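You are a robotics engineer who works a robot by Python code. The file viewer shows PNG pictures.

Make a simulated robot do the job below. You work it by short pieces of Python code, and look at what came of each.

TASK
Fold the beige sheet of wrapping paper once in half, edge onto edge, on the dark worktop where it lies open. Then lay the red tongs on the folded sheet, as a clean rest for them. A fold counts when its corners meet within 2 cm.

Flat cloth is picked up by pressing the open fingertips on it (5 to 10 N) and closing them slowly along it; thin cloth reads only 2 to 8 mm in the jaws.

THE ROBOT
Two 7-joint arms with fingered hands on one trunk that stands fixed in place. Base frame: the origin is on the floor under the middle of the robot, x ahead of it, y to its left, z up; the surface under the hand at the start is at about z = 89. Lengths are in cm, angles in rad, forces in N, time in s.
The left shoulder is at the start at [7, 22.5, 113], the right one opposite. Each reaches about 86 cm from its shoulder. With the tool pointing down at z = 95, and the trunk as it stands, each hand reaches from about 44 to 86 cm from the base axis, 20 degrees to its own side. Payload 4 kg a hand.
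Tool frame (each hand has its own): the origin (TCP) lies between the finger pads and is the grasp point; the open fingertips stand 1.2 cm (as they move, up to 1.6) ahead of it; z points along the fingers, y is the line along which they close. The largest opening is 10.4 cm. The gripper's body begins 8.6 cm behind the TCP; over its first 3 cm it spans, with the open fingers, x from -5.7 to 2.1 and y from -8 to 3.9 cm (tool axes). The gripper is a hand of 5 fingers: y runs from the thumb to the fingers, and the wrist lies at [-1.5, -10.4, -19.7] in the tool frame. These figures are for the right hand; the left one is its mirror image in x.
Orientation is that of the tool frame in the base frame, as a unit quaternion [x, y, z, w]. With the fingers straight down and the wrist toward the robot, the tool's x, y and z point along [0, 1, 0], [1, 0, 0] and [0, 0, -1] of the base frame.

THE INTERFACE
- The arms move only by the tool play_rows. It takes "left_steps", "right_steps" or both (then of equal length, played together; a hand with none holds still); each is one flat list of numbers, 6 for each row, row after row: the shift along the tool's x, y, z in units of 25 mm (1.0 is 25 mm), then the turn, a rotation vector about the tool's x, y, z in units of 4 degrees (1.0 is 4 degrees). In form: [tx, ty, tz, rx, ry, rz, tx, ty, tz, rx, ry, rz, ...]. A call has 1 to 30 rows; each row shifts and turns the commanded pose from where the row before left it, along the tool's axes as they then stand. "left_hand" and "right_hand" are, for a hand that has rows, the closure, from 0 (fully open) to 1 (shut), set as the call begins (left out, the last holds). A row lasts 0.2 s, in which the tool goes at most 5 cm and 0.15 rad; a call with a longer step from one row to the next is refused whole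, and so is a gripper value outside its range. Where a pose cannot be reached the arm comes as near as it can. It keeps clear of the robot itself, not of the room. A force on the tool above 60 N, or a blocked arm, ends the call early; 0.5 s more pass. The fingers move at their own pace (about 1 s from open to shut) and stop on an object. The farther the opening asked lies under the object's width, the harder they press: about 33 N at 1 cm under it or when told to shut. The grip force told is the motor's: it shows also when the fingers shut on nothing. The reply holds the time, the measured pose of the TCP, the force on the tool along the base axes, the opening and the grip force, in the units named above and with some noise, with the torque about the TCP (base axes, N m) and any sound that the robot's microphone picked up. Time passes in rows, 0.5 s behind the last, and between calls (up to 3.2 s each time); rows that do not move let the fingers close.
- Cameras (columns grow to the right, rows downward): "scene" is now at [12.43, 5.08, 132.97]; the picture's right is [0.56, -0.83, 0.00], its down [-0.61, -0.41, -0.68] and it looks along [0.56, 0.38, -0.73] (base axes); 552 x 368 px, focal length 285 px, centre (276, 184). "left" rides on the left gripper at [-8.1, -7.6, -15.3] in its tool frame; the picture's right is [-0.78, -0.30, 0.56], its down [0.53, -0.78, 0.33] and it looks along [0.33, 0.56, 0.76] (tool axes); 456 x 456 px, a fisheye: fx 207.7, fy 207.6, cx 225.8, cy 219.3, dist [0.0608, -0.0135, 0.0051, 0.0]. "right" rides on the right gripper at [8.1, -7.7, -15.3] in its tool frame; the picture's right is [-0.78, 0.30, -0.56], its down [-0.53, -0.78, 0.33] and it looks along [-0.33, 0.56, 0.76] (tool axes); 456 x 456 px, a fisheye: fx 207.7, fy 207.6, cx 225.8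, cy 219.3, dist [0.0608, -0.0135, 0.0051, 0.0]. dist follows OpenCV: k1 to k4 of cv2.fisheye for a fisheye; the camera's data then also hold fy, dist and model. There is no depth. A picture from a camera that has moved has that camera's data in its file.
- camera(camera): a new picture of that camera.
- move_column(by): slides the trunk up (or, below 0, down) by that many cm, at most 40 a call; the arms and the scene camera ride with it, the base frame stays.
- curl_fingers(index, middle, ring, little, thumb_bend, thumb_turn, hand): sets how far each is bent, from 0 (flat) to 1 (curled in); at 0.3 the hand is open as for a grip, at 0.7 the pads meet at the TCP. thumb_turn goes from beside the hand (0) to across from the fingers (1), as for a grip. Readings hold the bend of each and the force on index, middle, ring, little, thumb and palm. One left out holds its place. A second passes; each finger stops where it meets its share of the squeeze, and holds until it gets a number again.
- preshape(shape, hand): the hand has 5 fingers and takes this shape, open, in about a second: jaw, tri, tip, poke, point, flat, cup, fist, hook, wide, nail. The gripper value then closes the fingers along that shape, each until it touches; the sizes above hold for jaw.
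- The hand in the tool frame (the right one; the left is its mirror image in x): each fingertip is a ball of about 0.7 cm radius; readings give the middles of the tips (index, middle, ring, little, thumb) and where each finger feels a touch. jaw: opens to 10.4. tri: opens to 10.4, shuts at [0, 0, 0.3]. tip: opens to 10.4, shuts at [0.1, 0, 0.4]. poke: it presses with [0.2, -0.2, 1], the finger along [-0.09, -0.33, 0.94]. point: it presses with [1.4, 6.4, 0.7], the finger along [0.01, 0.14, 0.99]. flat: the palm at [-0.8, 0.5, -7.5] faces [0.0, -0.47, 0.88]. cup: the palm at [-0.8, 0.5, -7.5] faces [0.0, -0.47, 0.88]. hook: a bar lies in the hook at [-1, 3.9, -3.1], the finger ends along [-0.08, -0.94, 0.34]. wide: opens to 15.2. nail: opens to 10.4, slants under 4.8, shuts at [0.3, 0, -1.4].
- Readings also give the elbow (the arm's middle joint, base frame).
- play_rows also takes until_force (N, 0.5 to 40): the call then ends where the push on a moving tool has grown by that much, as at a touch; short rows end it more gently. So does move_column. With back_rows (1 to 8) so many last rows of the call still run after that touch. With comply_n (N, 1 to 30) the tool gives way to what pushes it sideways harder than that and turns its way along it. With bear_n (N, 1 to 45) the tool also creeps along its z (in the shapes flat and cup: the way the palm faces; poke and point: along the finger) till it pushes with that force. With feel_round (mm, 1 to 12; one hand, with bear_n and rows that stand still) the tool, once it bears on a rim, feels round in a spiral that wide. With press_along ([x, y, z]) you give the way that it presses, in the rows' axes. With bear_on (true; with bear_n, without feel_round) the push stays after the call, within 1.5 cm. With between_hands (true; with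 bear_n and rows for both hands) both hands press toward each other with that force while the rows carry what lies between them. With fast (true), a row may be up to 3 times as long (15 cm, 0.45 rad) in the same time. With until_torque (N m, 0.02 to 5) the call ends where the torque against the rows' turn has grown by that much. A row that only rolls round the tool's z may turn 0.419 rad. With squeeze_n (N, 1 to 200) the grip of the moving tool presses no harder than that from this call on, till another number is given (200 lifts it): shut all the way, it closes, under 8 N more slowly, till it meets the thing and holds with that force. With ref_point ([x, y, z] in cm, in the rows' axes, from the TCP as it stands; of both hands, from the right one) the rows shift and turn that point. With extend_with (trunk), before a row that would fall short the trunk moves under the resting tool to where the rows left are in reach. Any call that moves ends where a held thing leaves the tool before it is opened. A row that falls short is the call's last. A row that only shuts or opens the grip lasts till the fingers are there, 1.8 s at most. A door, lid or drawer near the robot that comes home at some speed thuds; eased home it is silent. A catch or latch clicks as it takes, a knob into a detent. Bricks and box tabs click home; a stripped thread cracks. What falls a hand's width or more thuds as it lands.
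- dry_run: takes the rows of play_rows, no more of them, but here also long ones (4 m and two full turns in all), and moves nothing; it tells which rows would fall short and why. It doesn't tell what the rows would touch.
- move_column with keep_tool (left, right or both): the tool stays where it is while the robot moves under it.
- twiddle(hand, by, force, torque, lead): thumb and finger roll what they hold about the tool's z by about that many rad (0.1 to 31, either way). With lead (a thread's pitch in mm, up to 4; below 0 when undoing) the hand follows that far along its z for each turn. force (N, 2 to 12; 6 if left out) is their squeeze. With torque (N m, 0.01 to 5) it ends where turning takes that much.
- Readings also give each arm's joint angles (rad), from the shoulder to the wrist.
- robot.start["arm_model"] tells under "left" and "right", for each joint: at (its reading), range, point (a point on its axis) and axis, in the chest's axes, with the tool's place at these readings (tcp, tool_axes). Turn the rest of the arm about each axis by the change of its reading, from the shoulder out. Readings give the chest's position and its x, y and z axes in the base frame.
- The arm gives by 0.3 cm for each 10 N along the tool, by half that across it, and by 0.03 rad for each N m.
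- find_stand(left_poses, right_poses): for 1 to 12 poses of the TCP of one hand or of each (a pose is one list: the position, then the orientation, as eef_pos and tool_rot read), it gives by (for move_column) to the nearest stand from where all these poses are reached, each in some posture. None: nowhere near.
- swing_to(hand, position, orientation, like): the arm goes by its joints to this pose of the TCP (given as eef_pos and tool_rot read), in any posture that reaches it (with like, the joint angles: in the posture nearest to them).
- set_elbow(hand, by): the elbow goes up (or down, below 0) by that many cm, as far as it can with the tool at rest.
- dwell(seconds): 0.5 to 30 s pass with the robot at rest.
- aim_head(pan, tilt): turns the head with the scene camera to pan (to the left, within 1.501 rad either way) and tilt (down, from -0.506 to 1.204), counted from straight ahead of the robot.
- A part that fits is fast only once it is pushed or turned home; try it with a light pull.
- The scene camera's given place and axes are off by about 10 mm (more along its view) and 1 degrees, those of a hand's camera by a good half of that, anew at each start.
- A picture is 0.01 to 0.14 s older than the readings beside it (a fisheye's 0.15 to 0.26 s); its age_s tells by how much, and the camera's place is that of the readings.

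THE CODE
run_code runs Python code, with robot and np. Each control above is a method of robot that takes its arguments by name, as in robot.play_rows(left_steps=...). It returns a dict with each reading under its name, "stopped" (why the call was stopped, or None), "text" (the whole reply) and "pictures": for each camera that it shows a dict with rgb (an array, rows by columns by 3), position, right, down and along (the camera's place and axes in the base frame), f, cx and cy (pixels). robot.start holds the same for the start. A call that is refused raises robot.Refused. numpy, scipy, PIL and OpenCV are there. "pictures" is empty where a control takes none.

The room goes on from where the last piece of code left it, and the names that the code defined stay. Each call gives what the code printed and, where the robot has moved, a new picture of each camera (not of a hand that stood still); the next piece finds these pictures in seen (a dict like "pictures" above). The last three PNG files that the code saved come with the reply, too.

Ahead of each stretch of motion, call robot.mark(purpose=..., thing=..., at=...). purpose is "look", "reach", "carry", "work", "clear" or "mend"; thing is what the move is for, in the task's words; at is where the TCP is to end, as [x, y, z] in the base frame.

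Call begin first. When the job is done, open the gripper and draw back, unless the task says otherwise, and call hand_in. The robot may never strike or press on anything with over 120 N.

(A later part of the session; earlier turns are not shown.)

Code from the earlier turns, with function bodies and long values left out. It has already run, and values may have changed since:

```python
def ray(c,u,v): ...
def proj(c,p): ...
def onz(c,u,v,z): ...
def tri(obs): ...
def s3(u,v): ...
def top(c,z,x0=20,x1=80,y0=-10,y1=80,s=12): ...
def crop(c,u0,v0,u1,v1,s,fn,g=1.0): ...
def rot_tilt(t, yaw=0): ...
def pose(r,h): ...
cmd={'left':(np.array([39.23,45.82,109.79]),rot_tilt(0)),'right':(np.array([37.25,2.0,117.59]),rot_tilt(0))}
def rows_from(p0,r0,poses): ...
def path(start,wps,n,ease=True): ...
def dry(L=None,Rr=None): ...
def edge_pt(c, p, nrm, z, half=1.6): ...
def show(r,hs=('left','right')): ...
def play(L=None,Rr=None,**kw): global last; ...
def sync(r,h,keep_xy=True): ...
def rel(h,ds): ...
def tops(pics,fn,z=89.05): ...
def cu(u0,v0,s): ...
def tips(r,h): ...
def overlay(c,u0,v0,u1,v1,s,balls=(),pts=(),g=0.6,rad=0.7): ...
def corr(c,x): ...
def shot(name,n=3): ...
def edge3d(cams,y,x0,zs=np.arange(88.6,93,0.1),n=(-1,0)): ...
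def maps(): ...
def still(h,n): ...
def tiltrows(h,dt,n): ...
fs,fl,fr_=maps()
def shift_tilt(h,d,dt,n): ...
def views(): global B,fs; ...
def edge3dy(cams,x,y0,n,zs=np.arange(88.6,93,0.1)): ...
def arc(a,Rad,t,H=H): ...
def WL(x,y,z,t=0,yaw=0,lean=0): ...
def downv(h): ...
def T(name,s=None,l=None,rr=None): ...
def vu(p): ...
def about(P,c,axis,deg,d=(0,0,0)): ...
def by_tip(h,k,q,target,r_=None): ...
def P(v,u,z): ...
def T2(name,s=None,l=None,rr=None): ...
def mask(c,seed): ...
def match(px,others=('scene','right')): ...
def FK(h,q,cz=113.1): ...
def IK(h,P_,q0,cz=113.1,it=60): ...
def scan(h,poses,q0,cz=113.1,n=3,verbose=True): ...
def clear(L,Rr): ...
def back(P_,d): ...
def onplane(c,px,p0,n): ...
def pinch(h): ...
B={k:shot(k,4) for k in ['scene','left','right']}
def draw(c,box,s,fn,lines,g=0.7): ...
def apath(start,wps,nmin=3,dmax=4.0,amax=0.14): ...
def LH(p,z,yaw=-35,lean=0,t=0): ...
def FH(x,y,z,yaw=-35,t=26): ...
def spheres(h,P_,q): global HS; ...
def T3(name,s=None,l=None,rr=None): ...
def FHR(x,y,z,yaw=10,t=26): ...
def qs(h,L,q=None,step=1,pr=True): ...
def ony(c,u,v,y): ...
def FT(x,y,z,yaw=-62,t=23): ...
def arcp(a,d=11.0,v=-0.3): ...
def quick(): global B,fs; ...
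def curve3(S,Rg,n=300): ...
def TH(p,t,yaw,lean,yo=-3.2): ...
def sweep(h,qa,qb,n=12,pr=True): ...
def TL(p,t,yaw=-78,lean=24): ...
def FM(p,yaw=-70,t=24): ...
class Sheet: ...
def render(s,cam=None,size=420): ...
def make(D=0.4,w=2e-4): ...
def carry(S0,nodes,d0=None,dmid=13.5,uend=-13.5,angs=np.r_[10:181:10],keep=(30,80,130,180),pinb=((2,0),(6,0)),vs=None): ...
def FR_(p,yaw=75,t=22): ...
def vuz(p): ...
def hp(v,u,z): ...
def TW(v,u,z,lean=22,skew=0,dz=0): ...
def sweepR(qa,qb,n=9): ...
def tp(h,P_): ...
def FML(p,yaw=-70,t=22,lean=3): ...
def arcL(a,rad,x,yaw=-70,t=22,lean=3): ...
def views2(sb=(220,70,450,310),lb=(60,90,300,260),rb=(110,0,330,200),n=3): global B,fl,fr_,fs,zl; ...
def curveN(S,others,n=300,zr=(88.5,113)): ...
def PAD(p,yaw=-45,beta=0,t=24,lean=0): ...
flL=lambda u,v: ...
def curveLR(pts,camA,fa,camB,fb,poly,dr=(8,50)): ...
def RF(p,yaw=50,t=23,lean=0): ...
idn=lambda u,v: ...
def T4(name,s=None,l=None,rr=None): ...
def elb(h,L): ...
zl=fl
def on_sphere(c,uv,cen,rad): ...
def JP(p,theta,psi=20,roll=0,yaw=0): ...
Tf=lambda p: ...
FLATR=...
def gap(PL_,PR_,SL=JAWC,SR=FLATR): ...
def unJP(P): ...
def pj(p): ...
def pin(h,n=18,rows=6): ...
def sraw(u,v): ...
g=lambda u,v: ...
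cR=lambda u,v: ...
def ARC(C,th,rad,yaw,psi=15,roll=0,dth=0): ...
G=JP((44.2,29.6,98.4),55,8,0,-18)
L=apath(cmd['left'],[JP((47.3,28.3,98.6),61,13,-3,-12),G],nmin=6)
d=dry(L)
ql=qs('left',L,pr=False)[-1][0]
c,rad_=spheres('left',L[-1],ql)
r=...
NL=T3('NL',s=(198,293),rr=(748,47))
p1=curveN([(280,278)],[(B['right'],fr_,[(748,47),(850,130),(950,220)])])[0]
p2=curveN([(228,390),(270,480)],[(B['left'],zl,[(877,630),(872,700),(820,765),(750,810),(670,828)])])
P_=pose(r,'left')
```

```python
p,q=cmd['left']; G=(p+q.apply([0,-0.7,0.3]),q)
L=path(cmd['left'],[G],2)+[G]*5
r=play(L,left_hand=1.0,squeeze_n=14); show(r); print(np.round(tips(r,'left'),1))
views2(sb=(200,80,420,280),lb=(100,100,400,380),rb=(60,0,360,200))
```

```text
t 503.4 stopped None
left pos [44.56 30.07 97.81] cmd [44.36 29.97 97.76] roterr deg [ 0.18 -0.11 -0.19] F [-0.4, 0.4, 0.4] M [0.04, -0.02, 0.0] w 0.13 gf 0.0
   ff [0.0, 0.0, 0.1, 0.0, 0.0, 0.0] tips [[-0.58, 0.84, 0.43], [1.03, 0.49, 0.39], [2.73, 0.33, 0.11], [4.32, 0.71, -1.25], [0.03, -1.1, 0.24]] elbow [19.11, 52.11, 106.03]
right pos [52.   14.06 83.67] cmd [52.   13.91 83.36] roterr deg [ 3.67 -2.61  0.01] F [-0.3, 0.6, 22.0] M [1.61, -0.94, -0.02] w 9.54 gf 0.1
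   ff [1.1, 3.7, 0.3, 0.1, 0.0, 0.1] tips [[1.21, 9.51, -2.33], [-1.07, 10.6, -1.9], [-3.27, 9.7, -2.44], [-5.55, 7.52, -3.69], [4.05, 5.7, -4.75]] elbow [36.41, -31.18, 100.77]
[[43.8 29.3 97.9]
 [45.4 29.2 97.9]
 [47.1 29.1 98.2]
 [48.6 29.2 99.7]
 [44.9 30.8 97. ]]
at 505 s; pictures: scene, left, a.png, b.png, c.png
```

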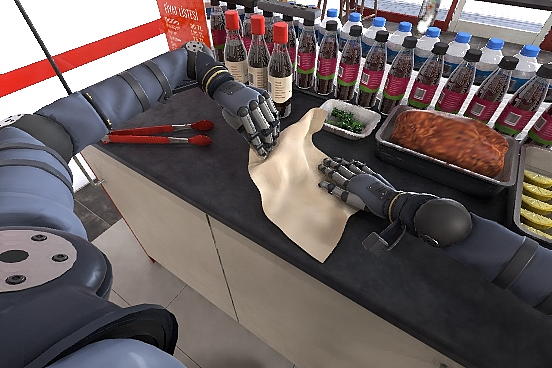

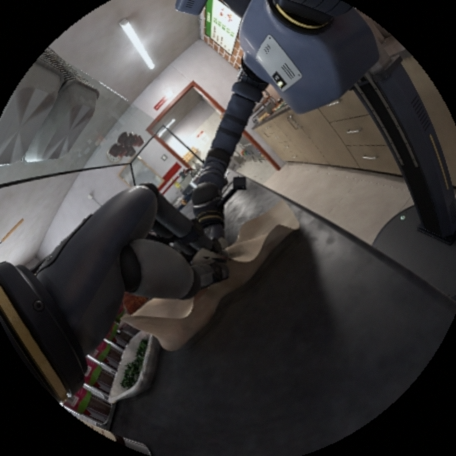

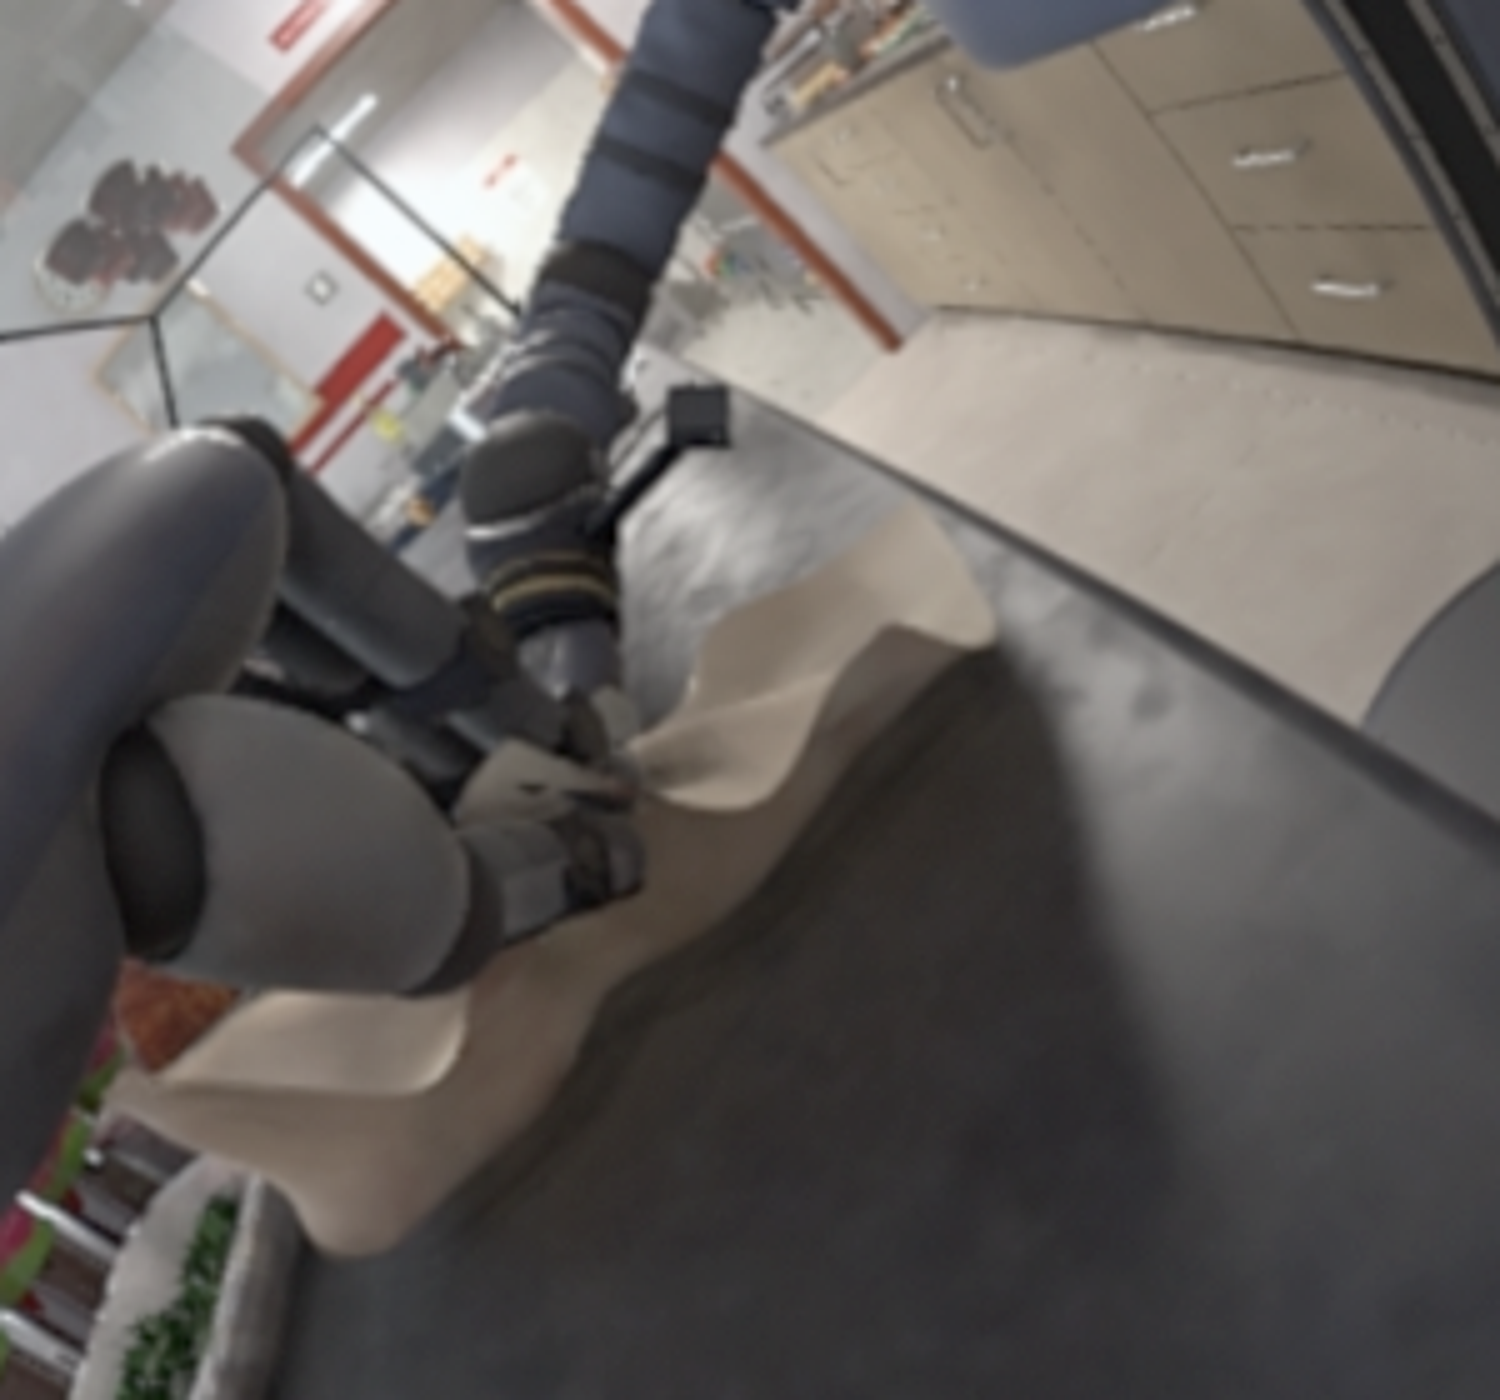

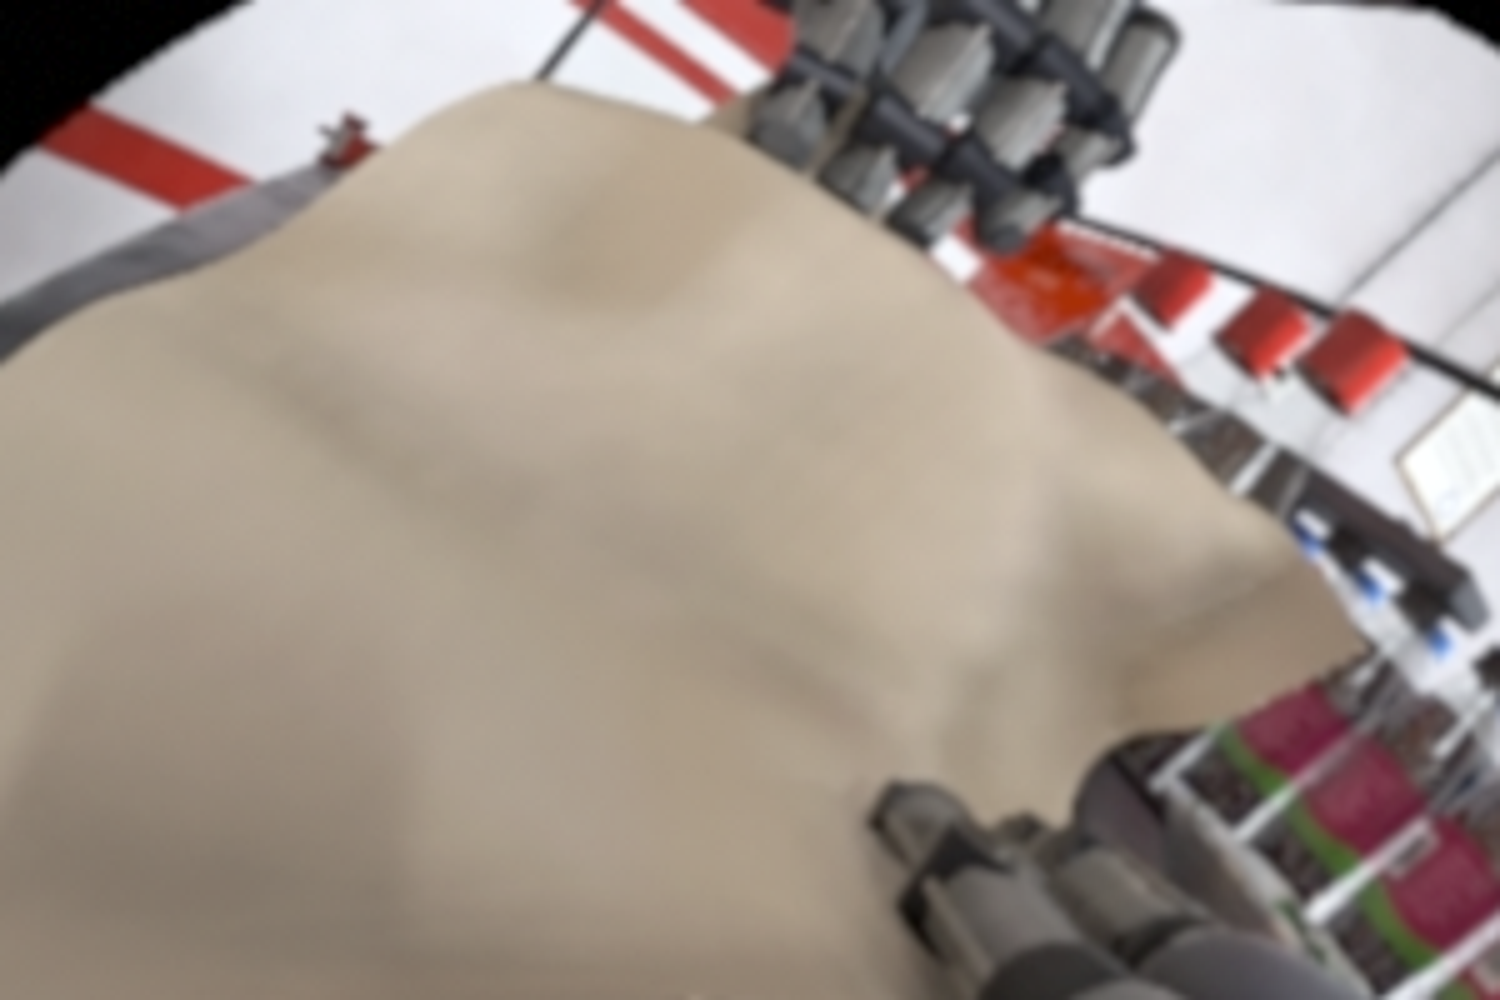

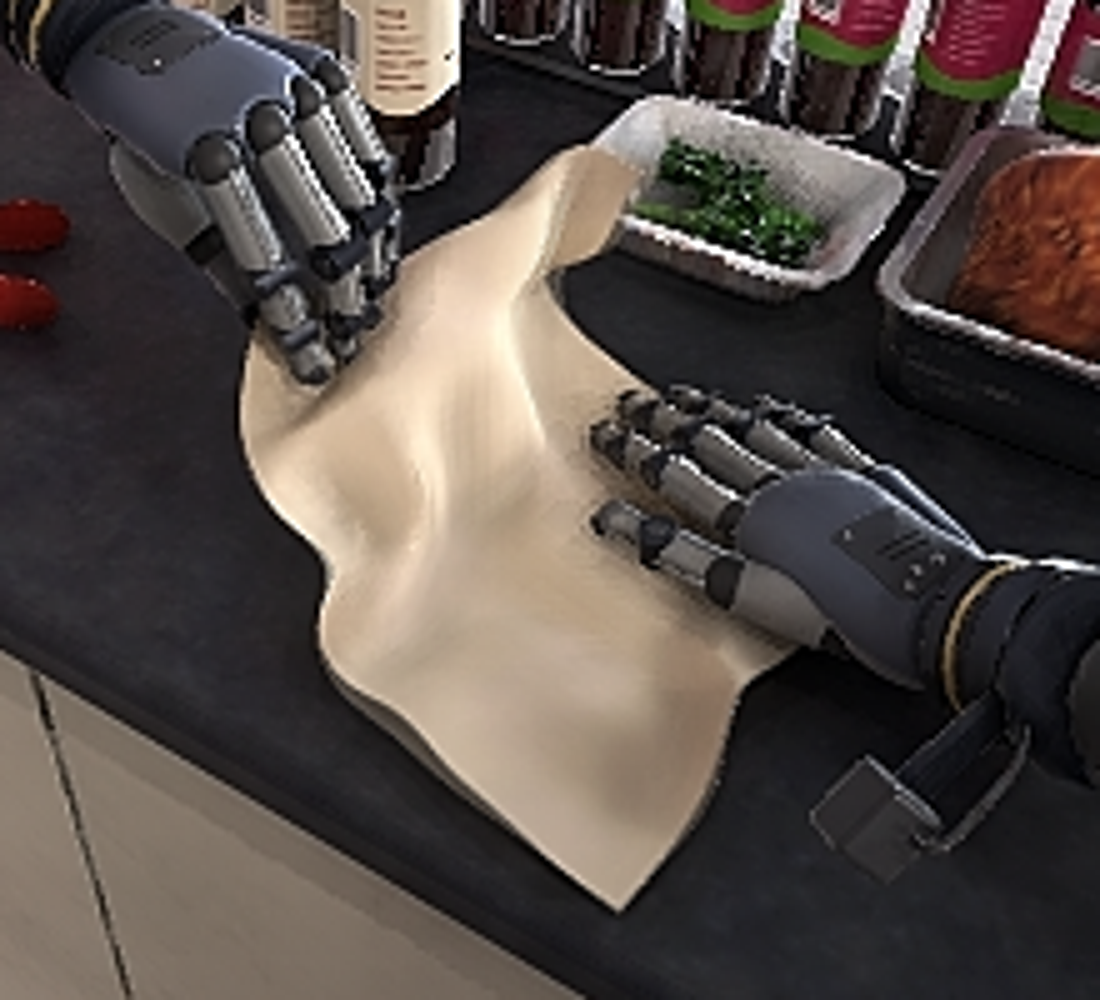

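```python
robot.mark(purpose='work',thing='beige sheet of wrapping paper',at=[float(x) for x in cmd['left'][0]])
r=robot.curl_fingers(hand='left',index=0.76,middle=0.63,ring=0.6,little=0.58)
print(r['text'][:900])
r=robot.dwell(seconds=0.6); show(r,('left',)); print(r['left_bend'])
views2(sb=(200,80,420,280),lb=(100,100,400,380),rb=(60,0,360,200))
```

```text
t: 506.1
left_eef_pos: [44.56, 30.04, 97.81]
left_tool_rot: [0.943, -0.13, 0.019, 0.305]
left_contact_force: [0.2, 0.2, -0.3]
left_mean force: [0.18, -0.26, 0.21]
left_moment: [-0.02, 0.01, 0.03]
left_grip_width: 0.01
left_grasp_force: 0.0
left_shape: fingers
left_bend: [0.58, 0.61, 0.65, 0.65, 0.71, 1.0]
left_finger forces: [0.0, 0.0, 0.0, 0.0, 0.0, 0.0]
left_fingertips: [[-0.77, 1.84, 0.72], [1.12, 1.83, 0.46], [2.66, 1.43, 0.03], [4.35, 1.66, -1.21], [0.06, 0.86, -0.14]]
left_joint angles: [0.934, 1.18, -0.855, 1.435, 2.595, -1.635, -1.625]
left_elbow: [19.11, 52.11, 106.03]
right_eef_pos: [52.02, 14.07, 83.63]
right_tool_rot: [0.226, 0.954, 0.188, 0.049]
right_contact_force: [-1.1, -1.4, 21.6]
right_mean force: [-0.65, -0.91, 21.72]
right_still pressing with: 22
right_moment: [1.66, -0.89, 0.1]
right_grip_width: 0.0
right_grasp_force: 0.0
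right_shape: flat
right_bend: [0.0, 0.0, 0.0,
t 506.9 stopped None
left pos [44.57 30.07 97.8 ] cmd [44.36 29.97 97.76] roterr deg [ 0.18 -0.11 -0.19] F [0.8, -0.2, 0.4] M [0.01, -0.02, 0.0] w 0.02 gf 0.1
   ff [0.0, 0.1, 0.1, 0.0, 0.1, 0.1] tips [[-0.67, 1.79, 0.74], [1.13, 1.69, 0.41], [2.66, 2.03, 0.0], [4.29, 2.63, -1.16], [0.06, 0.86, -0.14]] elbow [19.11, 52.11, 106.03]
[0.58, 0.62, 0.61, 0.57, 0.73, 1.0]
at 507 s; pictures: scene, right, a.png, b.png, c.png
```

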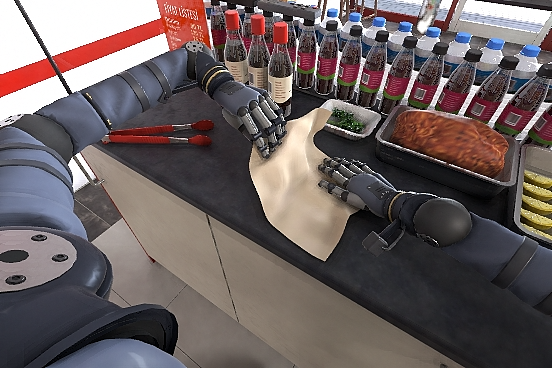

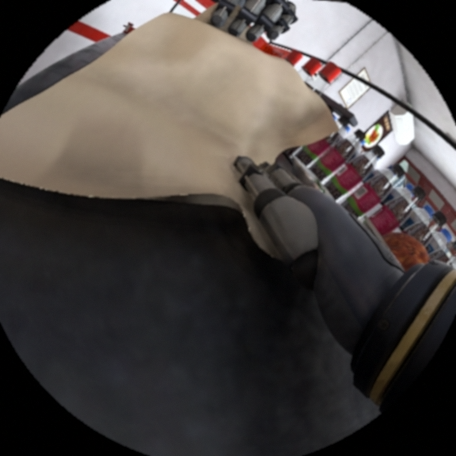

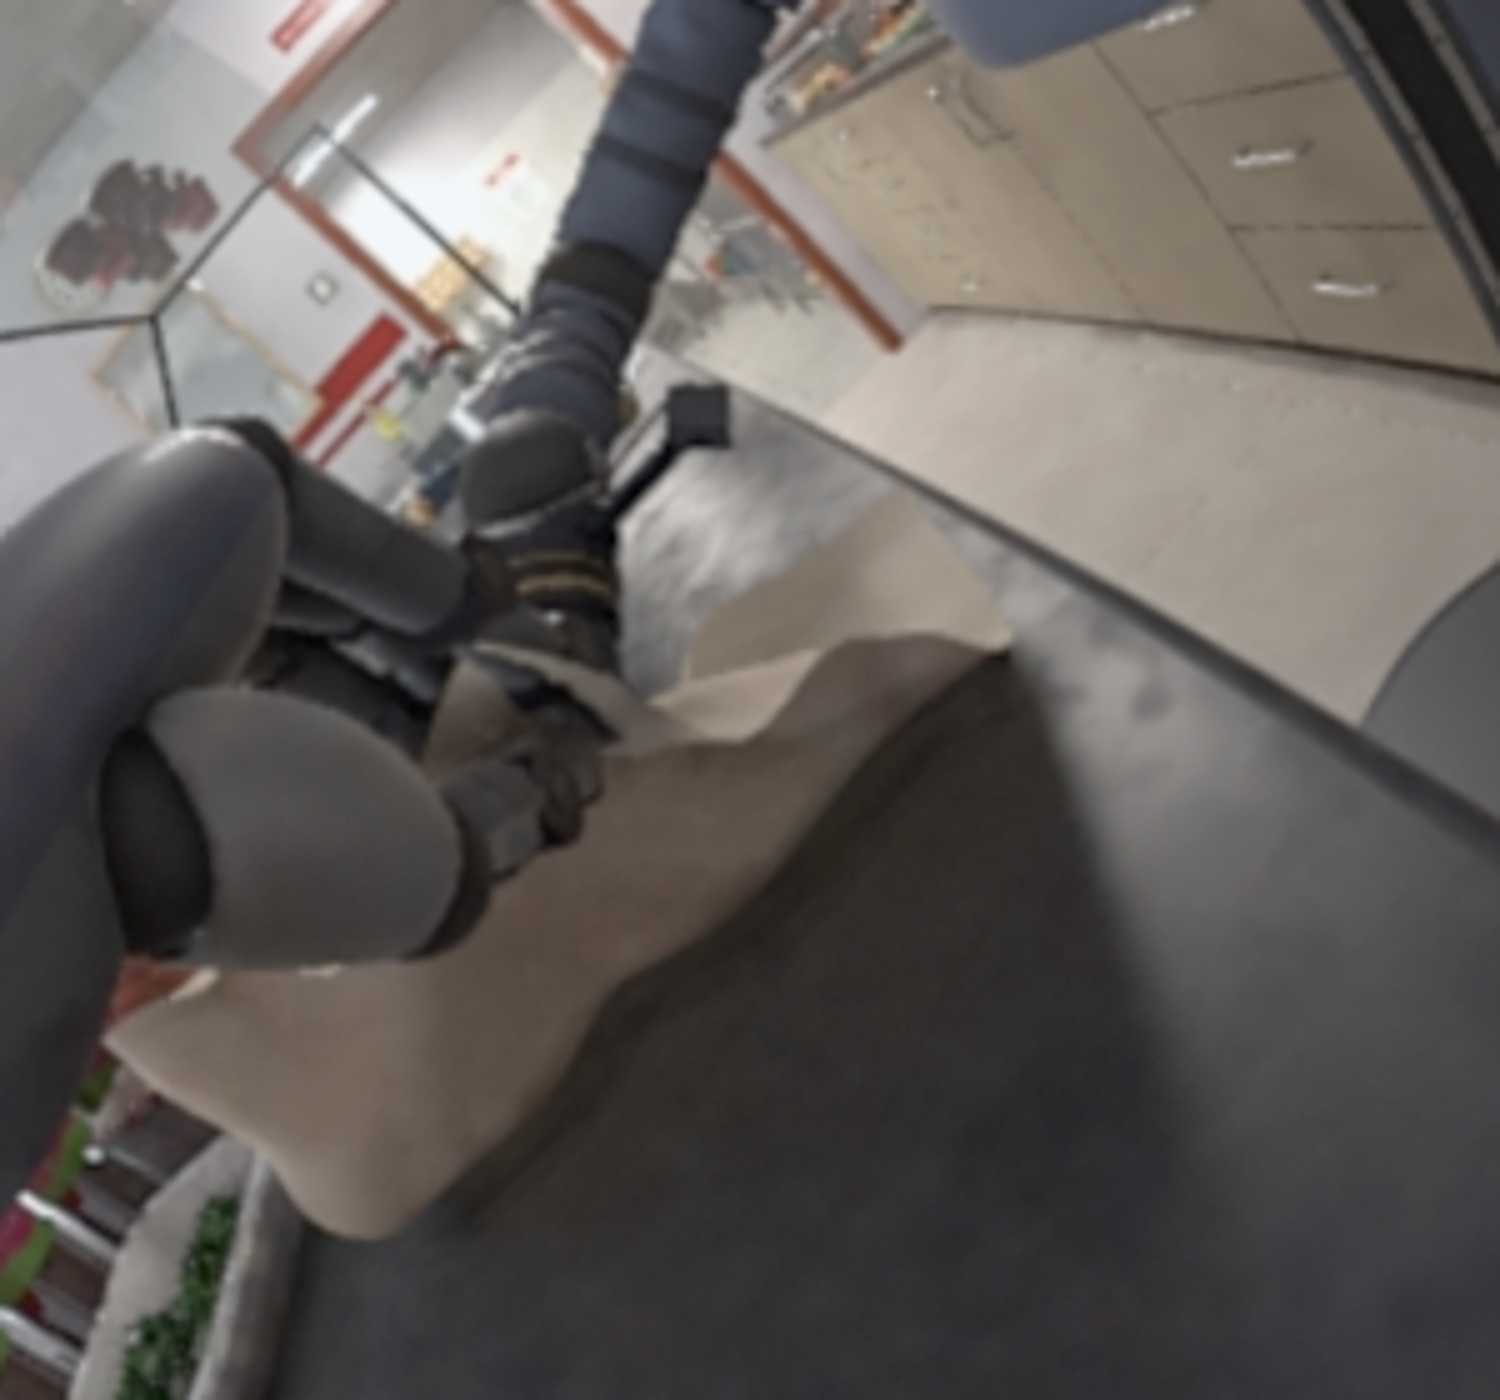

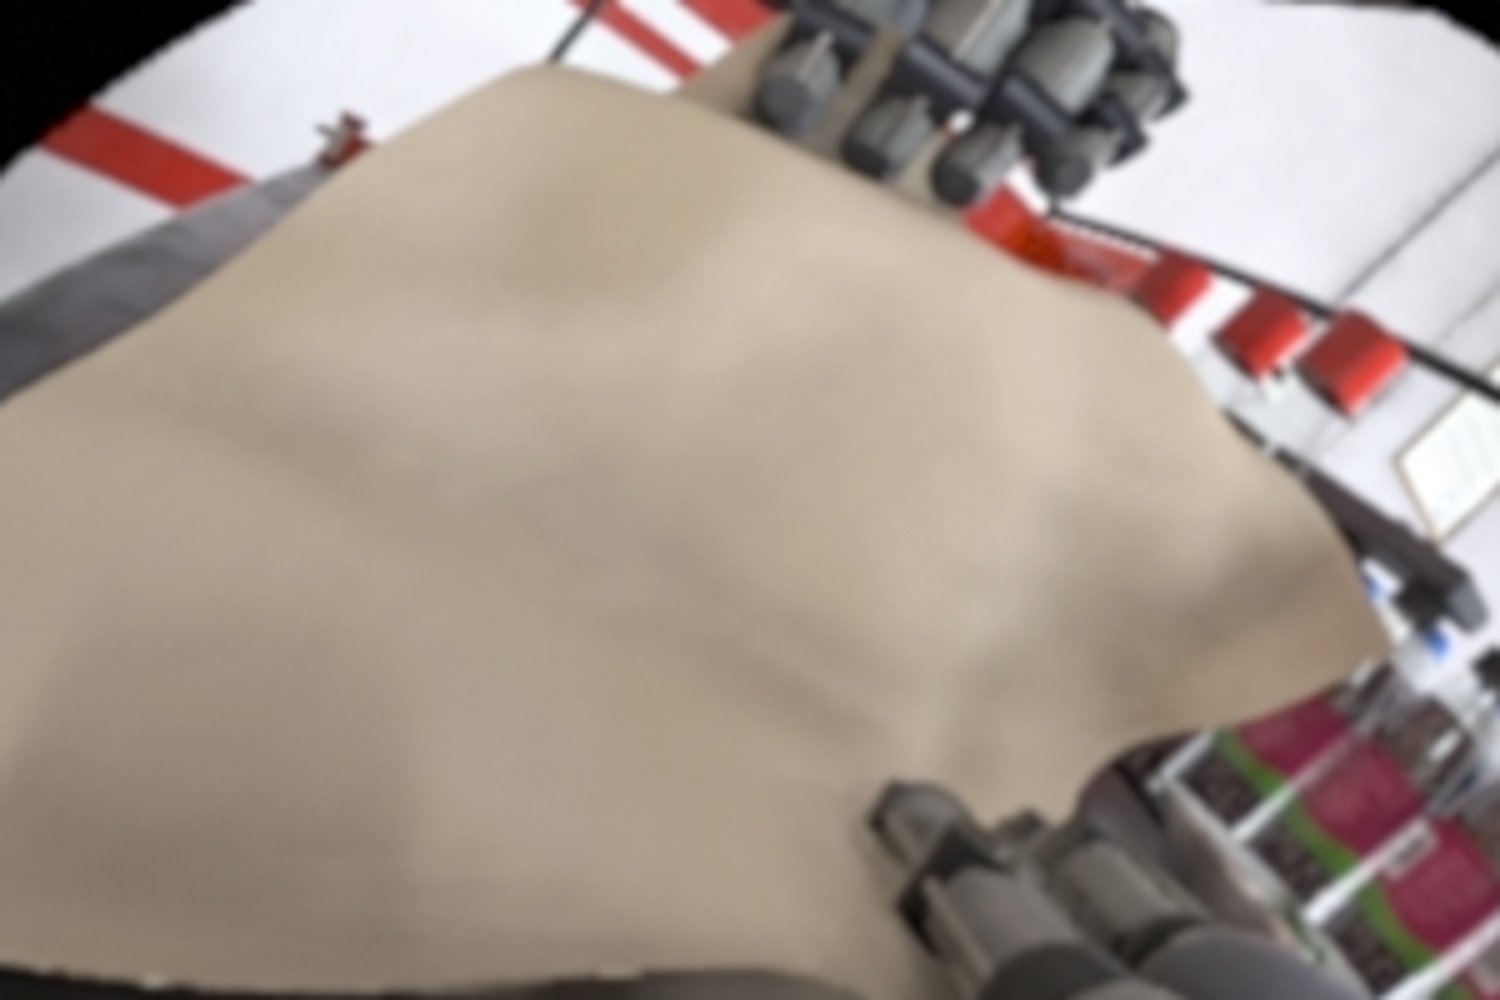

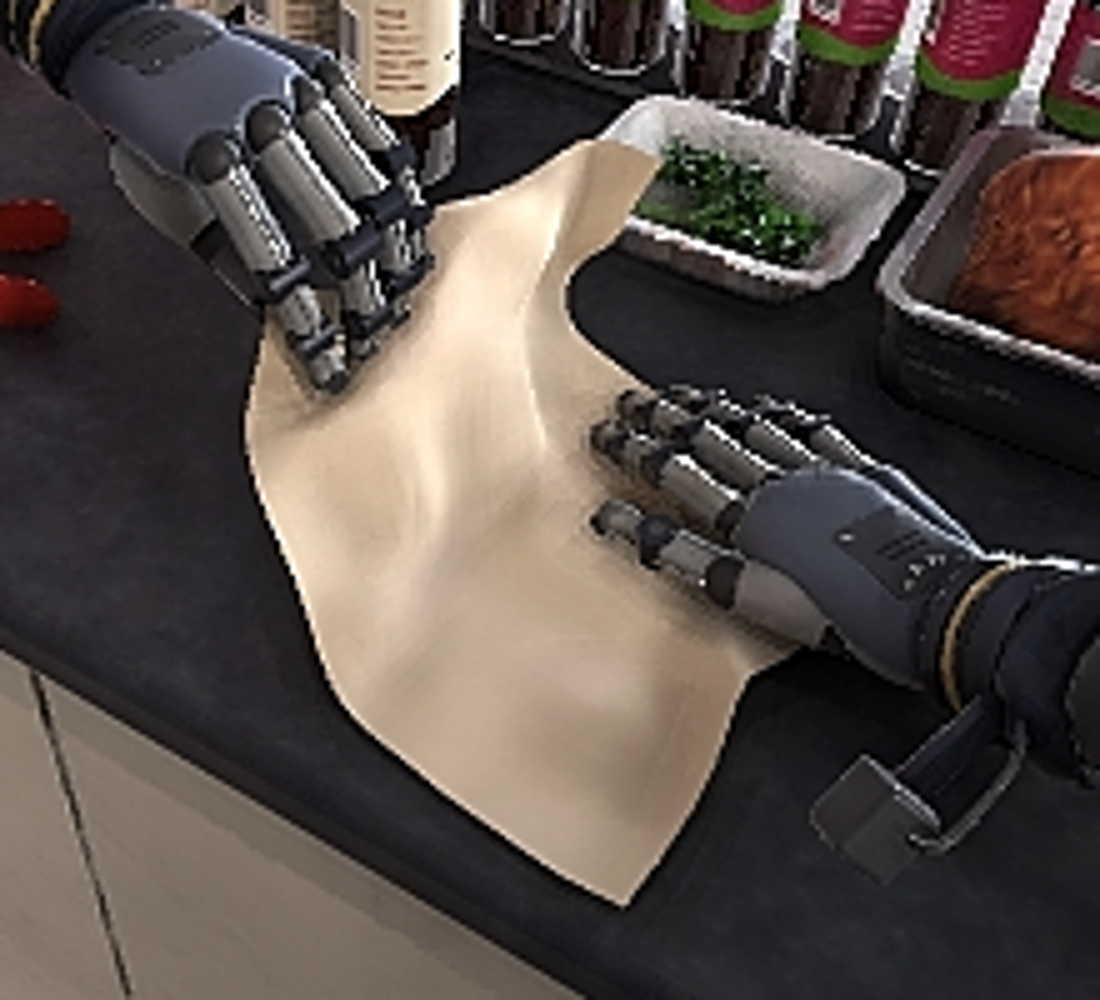

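```python
print(r['right_joint angles'])
PR=pose(r,'right'); print(np.round(PR[0]+PR[1].apply(FLATR[:,:3]),1)[-8:],FLATR[-8:,3])
GP=np.array([0,1.2,0.4])
def JG(p,theta,psi=20,roll=0,yaw=0):
    P_=JP(p,theta,psi,roll,yaw); return (P_[0]-P_[1].apply(GP),P_[1])
for th in (110,120,135):
  for ps in (0,15,30,40):
    for z in (91.2,95):
        P_=JG((38.6,13.2,z),th,ps,0,-8)
        q_,e,m,_=IK('left',P_,[1.58,0.55,-1.61,2.26,1.35,-1.66,-0.12],r['chest position'][2])
        print(th,ps,z,gap(P_,PR),round(float(e),1),np.round(q_,2))
```

```text
[1.176, 0.33, -1.548, 1.649, -2.377, 0.513, -2.655]
[[52.6 12.9 92. ]
 [54.  11.8 92.2]
 [55.2 10.6 92.8]
 [49.7  9.7 93. ]
 [52.8  8.1 93. ]
 [47.9  6.1 93.5]
 [51.   4.5 93.5]
 [47.6  2.4 95.3]] [1.5 1.5 1.5 2.6 2.6 2.6 2.6 4. ]
110 0 91.2 (3.1, (np.int64(12), np.int64(19)), 90.5) 0.0 [ 1.47  0.85 -1.43  2.15  1.68 -1.39 -0.43]
110 0 95 (4.7, (np.int64(12), np.int64(21)), 94.3) 0.0 [ 1.54  0.85 -1.37  2.13  1.77 -1.46 -0.42]
110 15 91.2 (4.5, (np.int64(8), np.int64(19)), 90.4) 0.0 [ 1.48  0.94 -1.44  2.33  1.46 -1.29 -0.43]
110 15 95 (5.9, (np.int64(12), np.int64(21)), 94.2) 0.0 [ 1.55  0.93 -1.37  2.32  1.57 -1.35 -0.43]
110 30 91.2 (5.5, (np.int64(8), np.int64(19)), 90.3) 0.0 [ 1.46  1.03 -1.5   2.51  1.18 -1.17 -0.43]
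110 30 95 (6.9, (np.int64(8), np.int64(21)), 94.1) 0.0 [ 1.54  1.02 -1.41  2.5   1.33 -1.23 -0.44]
110 40 91.2 (6.2, (np.int64(3), np.int64(17)), 90.3) 5.6 [ 1.44  1.1  -1.56  2.51  0.94 -1.09 -0.43]
110 40 95 (7.5, (np.int64(2), np.int64(17)), 94.1) 5.6 [ 1.52  1.1  -1.46  2.51  1.13 -1.15 -0.46]
120 0 91.2 (2.5, (np.int64(16), np.int64(21)), 90.7) 0.0 [ 1.53  0.73 -1.48  2.13  1.61 -1.52 -0.31]
120 0 95 (4.0, (np.int64(12), np.int64(21)), 94.5) 0.0 [ 1.59  0.73 -1.43  2.12  1.71 -1.58 -0.31]
120 15 91.2 (4.1, (np.int64(12), np.int64(19)), 90.6) 0.0 [ 1.54  0.8  -1.5   2.32  1.41 -1.45 -0.33]
120 15 95 (5.1, (np.int64(12), np.int64(21)), 94.4) 0.0 [ 1.61  0.79 -1.43  2.31  1.53 -1.5  -0.33]
120 30 91.2 (5.1, (np.int64(8), np.int64(19)), 90.5) 0.0 [ 1.54  0.87 -1.55  2.5   1.15 -1.37 -0.34]
120 30 95 (6.3, (np.int64(8), np.int64(21)), 94.3) 0.0 [ 1.61  0.87 -1.46  2.49  1.3  -1.42 -0.36]
120 40 91.2 (5.9, (np.int64(3), np.int64(19)), 90.4) 4.9 [ 1.52  0.94 -1.62  2.51  0.93 -1.31 -0.36]
120 40 95 (7.0, (np.int64(8), np.int64(21)), 94.2) 4.8 [ 1.6   0.94 -1.51  2.51  1.11 -1.36 -0.39]
135 0 91.2 (1.1, (np.int64(16), np.int64(21)), 90.8) 0.0 [ 1.64  0.55 -1.63  2.08  1.59 -1.66 -0.18]
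135 0 95 (3.1, (np.int64(16), np.int64(21)), 94.6) 0.0 [ 1.76  0.55 -1.64  2.07  1.71 -1.66 -0.19]
135 15 91.2 (3.5, (np.int64(16), np.int64(21)), 90.7) 0.0 [ 1.61  0.58 -1.6   2.27  1.38 -1.66 -0.21]
135 15 95 (4.1, (np.int64(12), np.int64(21)), 94.5) 0.0 [ 1.73  0.58 -1.58  2.26  1.51 -1.66 -0.22]
135 30 91.2 (4.7, (np.int64(8), np.int64(19)), 90.5) 0.0 [ 1.61  0.63 -1.65  2.45  1.15 -1.62 -0.24]
135 30 95 (5.5, (np.int64(12), np.int64(21)), 94.3) 0.0 [ 1.69  0.64 -1.56  2.44  1.29 -1.65 -0.27]
135 40 91.2 (5.4, (np.int64(3), np.int64(19)), 90.3) 2.0 [ 1.61  0.67 -1.71  2.51  0.96 -1.59 -0.28]
135 40 95 (6.2, (np.int64(8), np.int64(21)), 94.1) 2.0 [ 1.69  0.68 -1.6   2.51  1.12 -1.61 -0.31]
at 507 s; pictures: none, as the robot has not moved
```

```python
C2=np.array([40.3,24.7,89.4]); yw=-9
def AG(th,rad,hth,psi,roll=0,hy=-8,dx=0):
    n=np.array([-np.sin(np.radians(yw)),np.cos(np.radians(yw)),0]); u=np.array([n[1],-n[0],0])
    e=n*np.cos(np.radians(th))+np.array([0,0,1])*np.sin(np.radians(th))
    return JG(C2+rad*e+dx*u,hth,psi,roll,hy)
L=apath(cmd['left'],[AG(72,11.2,68,10,0,-15,1.8),AG(90,11.6,85,13,-3,-11,0.7),AG(112,11.7,102,15,-5,-9,0.2)],nmin=9)
d=dry(L); print(len(L),d[:300]); print([gap(P_,PR)[0] for P_ in L])
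robot.mark(purpose='work',thing='beige sheet of wrapping paper',at=[float(x) for x in L[-1][0]])
if 'short' not in d:
    r=play(L,until_force=6); show(r)
    if r['stopped']: cmd['left']=pose(r,'left')
    views2(sb=(200,80,420,280),lb=(100,100,400,380),rb=(60,0,360,200))
```

```text
9 every row is in reach
left fingertips at the last pose, as now bent (base frame): [[39.2, 20.2, 99.7], [40.8, 19.7, 100.5], [42.1, 18.9, 101.2], [43.1, 17.7, 102.5], [39.9, 20.8, 101.0]]
[12.2, 12.8, 13.2, 13.3, 13.2, 12.8, 12.5, 12.3, 12.0]
t 512.0 stopped None
left pos [ 40.24  21.49 100.92] cmd [ 39.99  21.42 100.88] roterr deg [ 0.42 -0.1  -0.33] F [2.2, 0.2, -2.4] M [-0.04, -0.02, -0.01] w 0.05 gf 0.0
   ff [0.0, 0.1, 0.0, 0.0, 0.0, 0.1] tips [[-0.72, 1.89, 0.7], [1.07, 1.83, 0.52], [2.66, 2.03, 0.0], [4.29, 2.63, -1.16], [0.06, 0.86, -0.14]] elbow [22.18, 51.58, 109.94]
right pos [51.96 13.96 83.62] cmd [52.   13.91 83.36] roterr deg [ 3.91 -2.59  0.26] F [-0.6, -2.0, 22.2] M [1.77, -0.93, 0.14] w 0.0 gf 0.0
   ff [0.9, 2.6, 0.3, 0.0, 0.1, 0.0] tips [[1.19, 9.66, -2.4], [-1.08, 10.63, -1.92], [-3.3, 9.85, -2.38], [-5.55, 7.52, -3.69], [4.05, 5.7, -4.75]] elbow [36.36, -31.2, 101.39]
at 512 s; pictures: scene, right, left, a.png, b.png, c.png
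```

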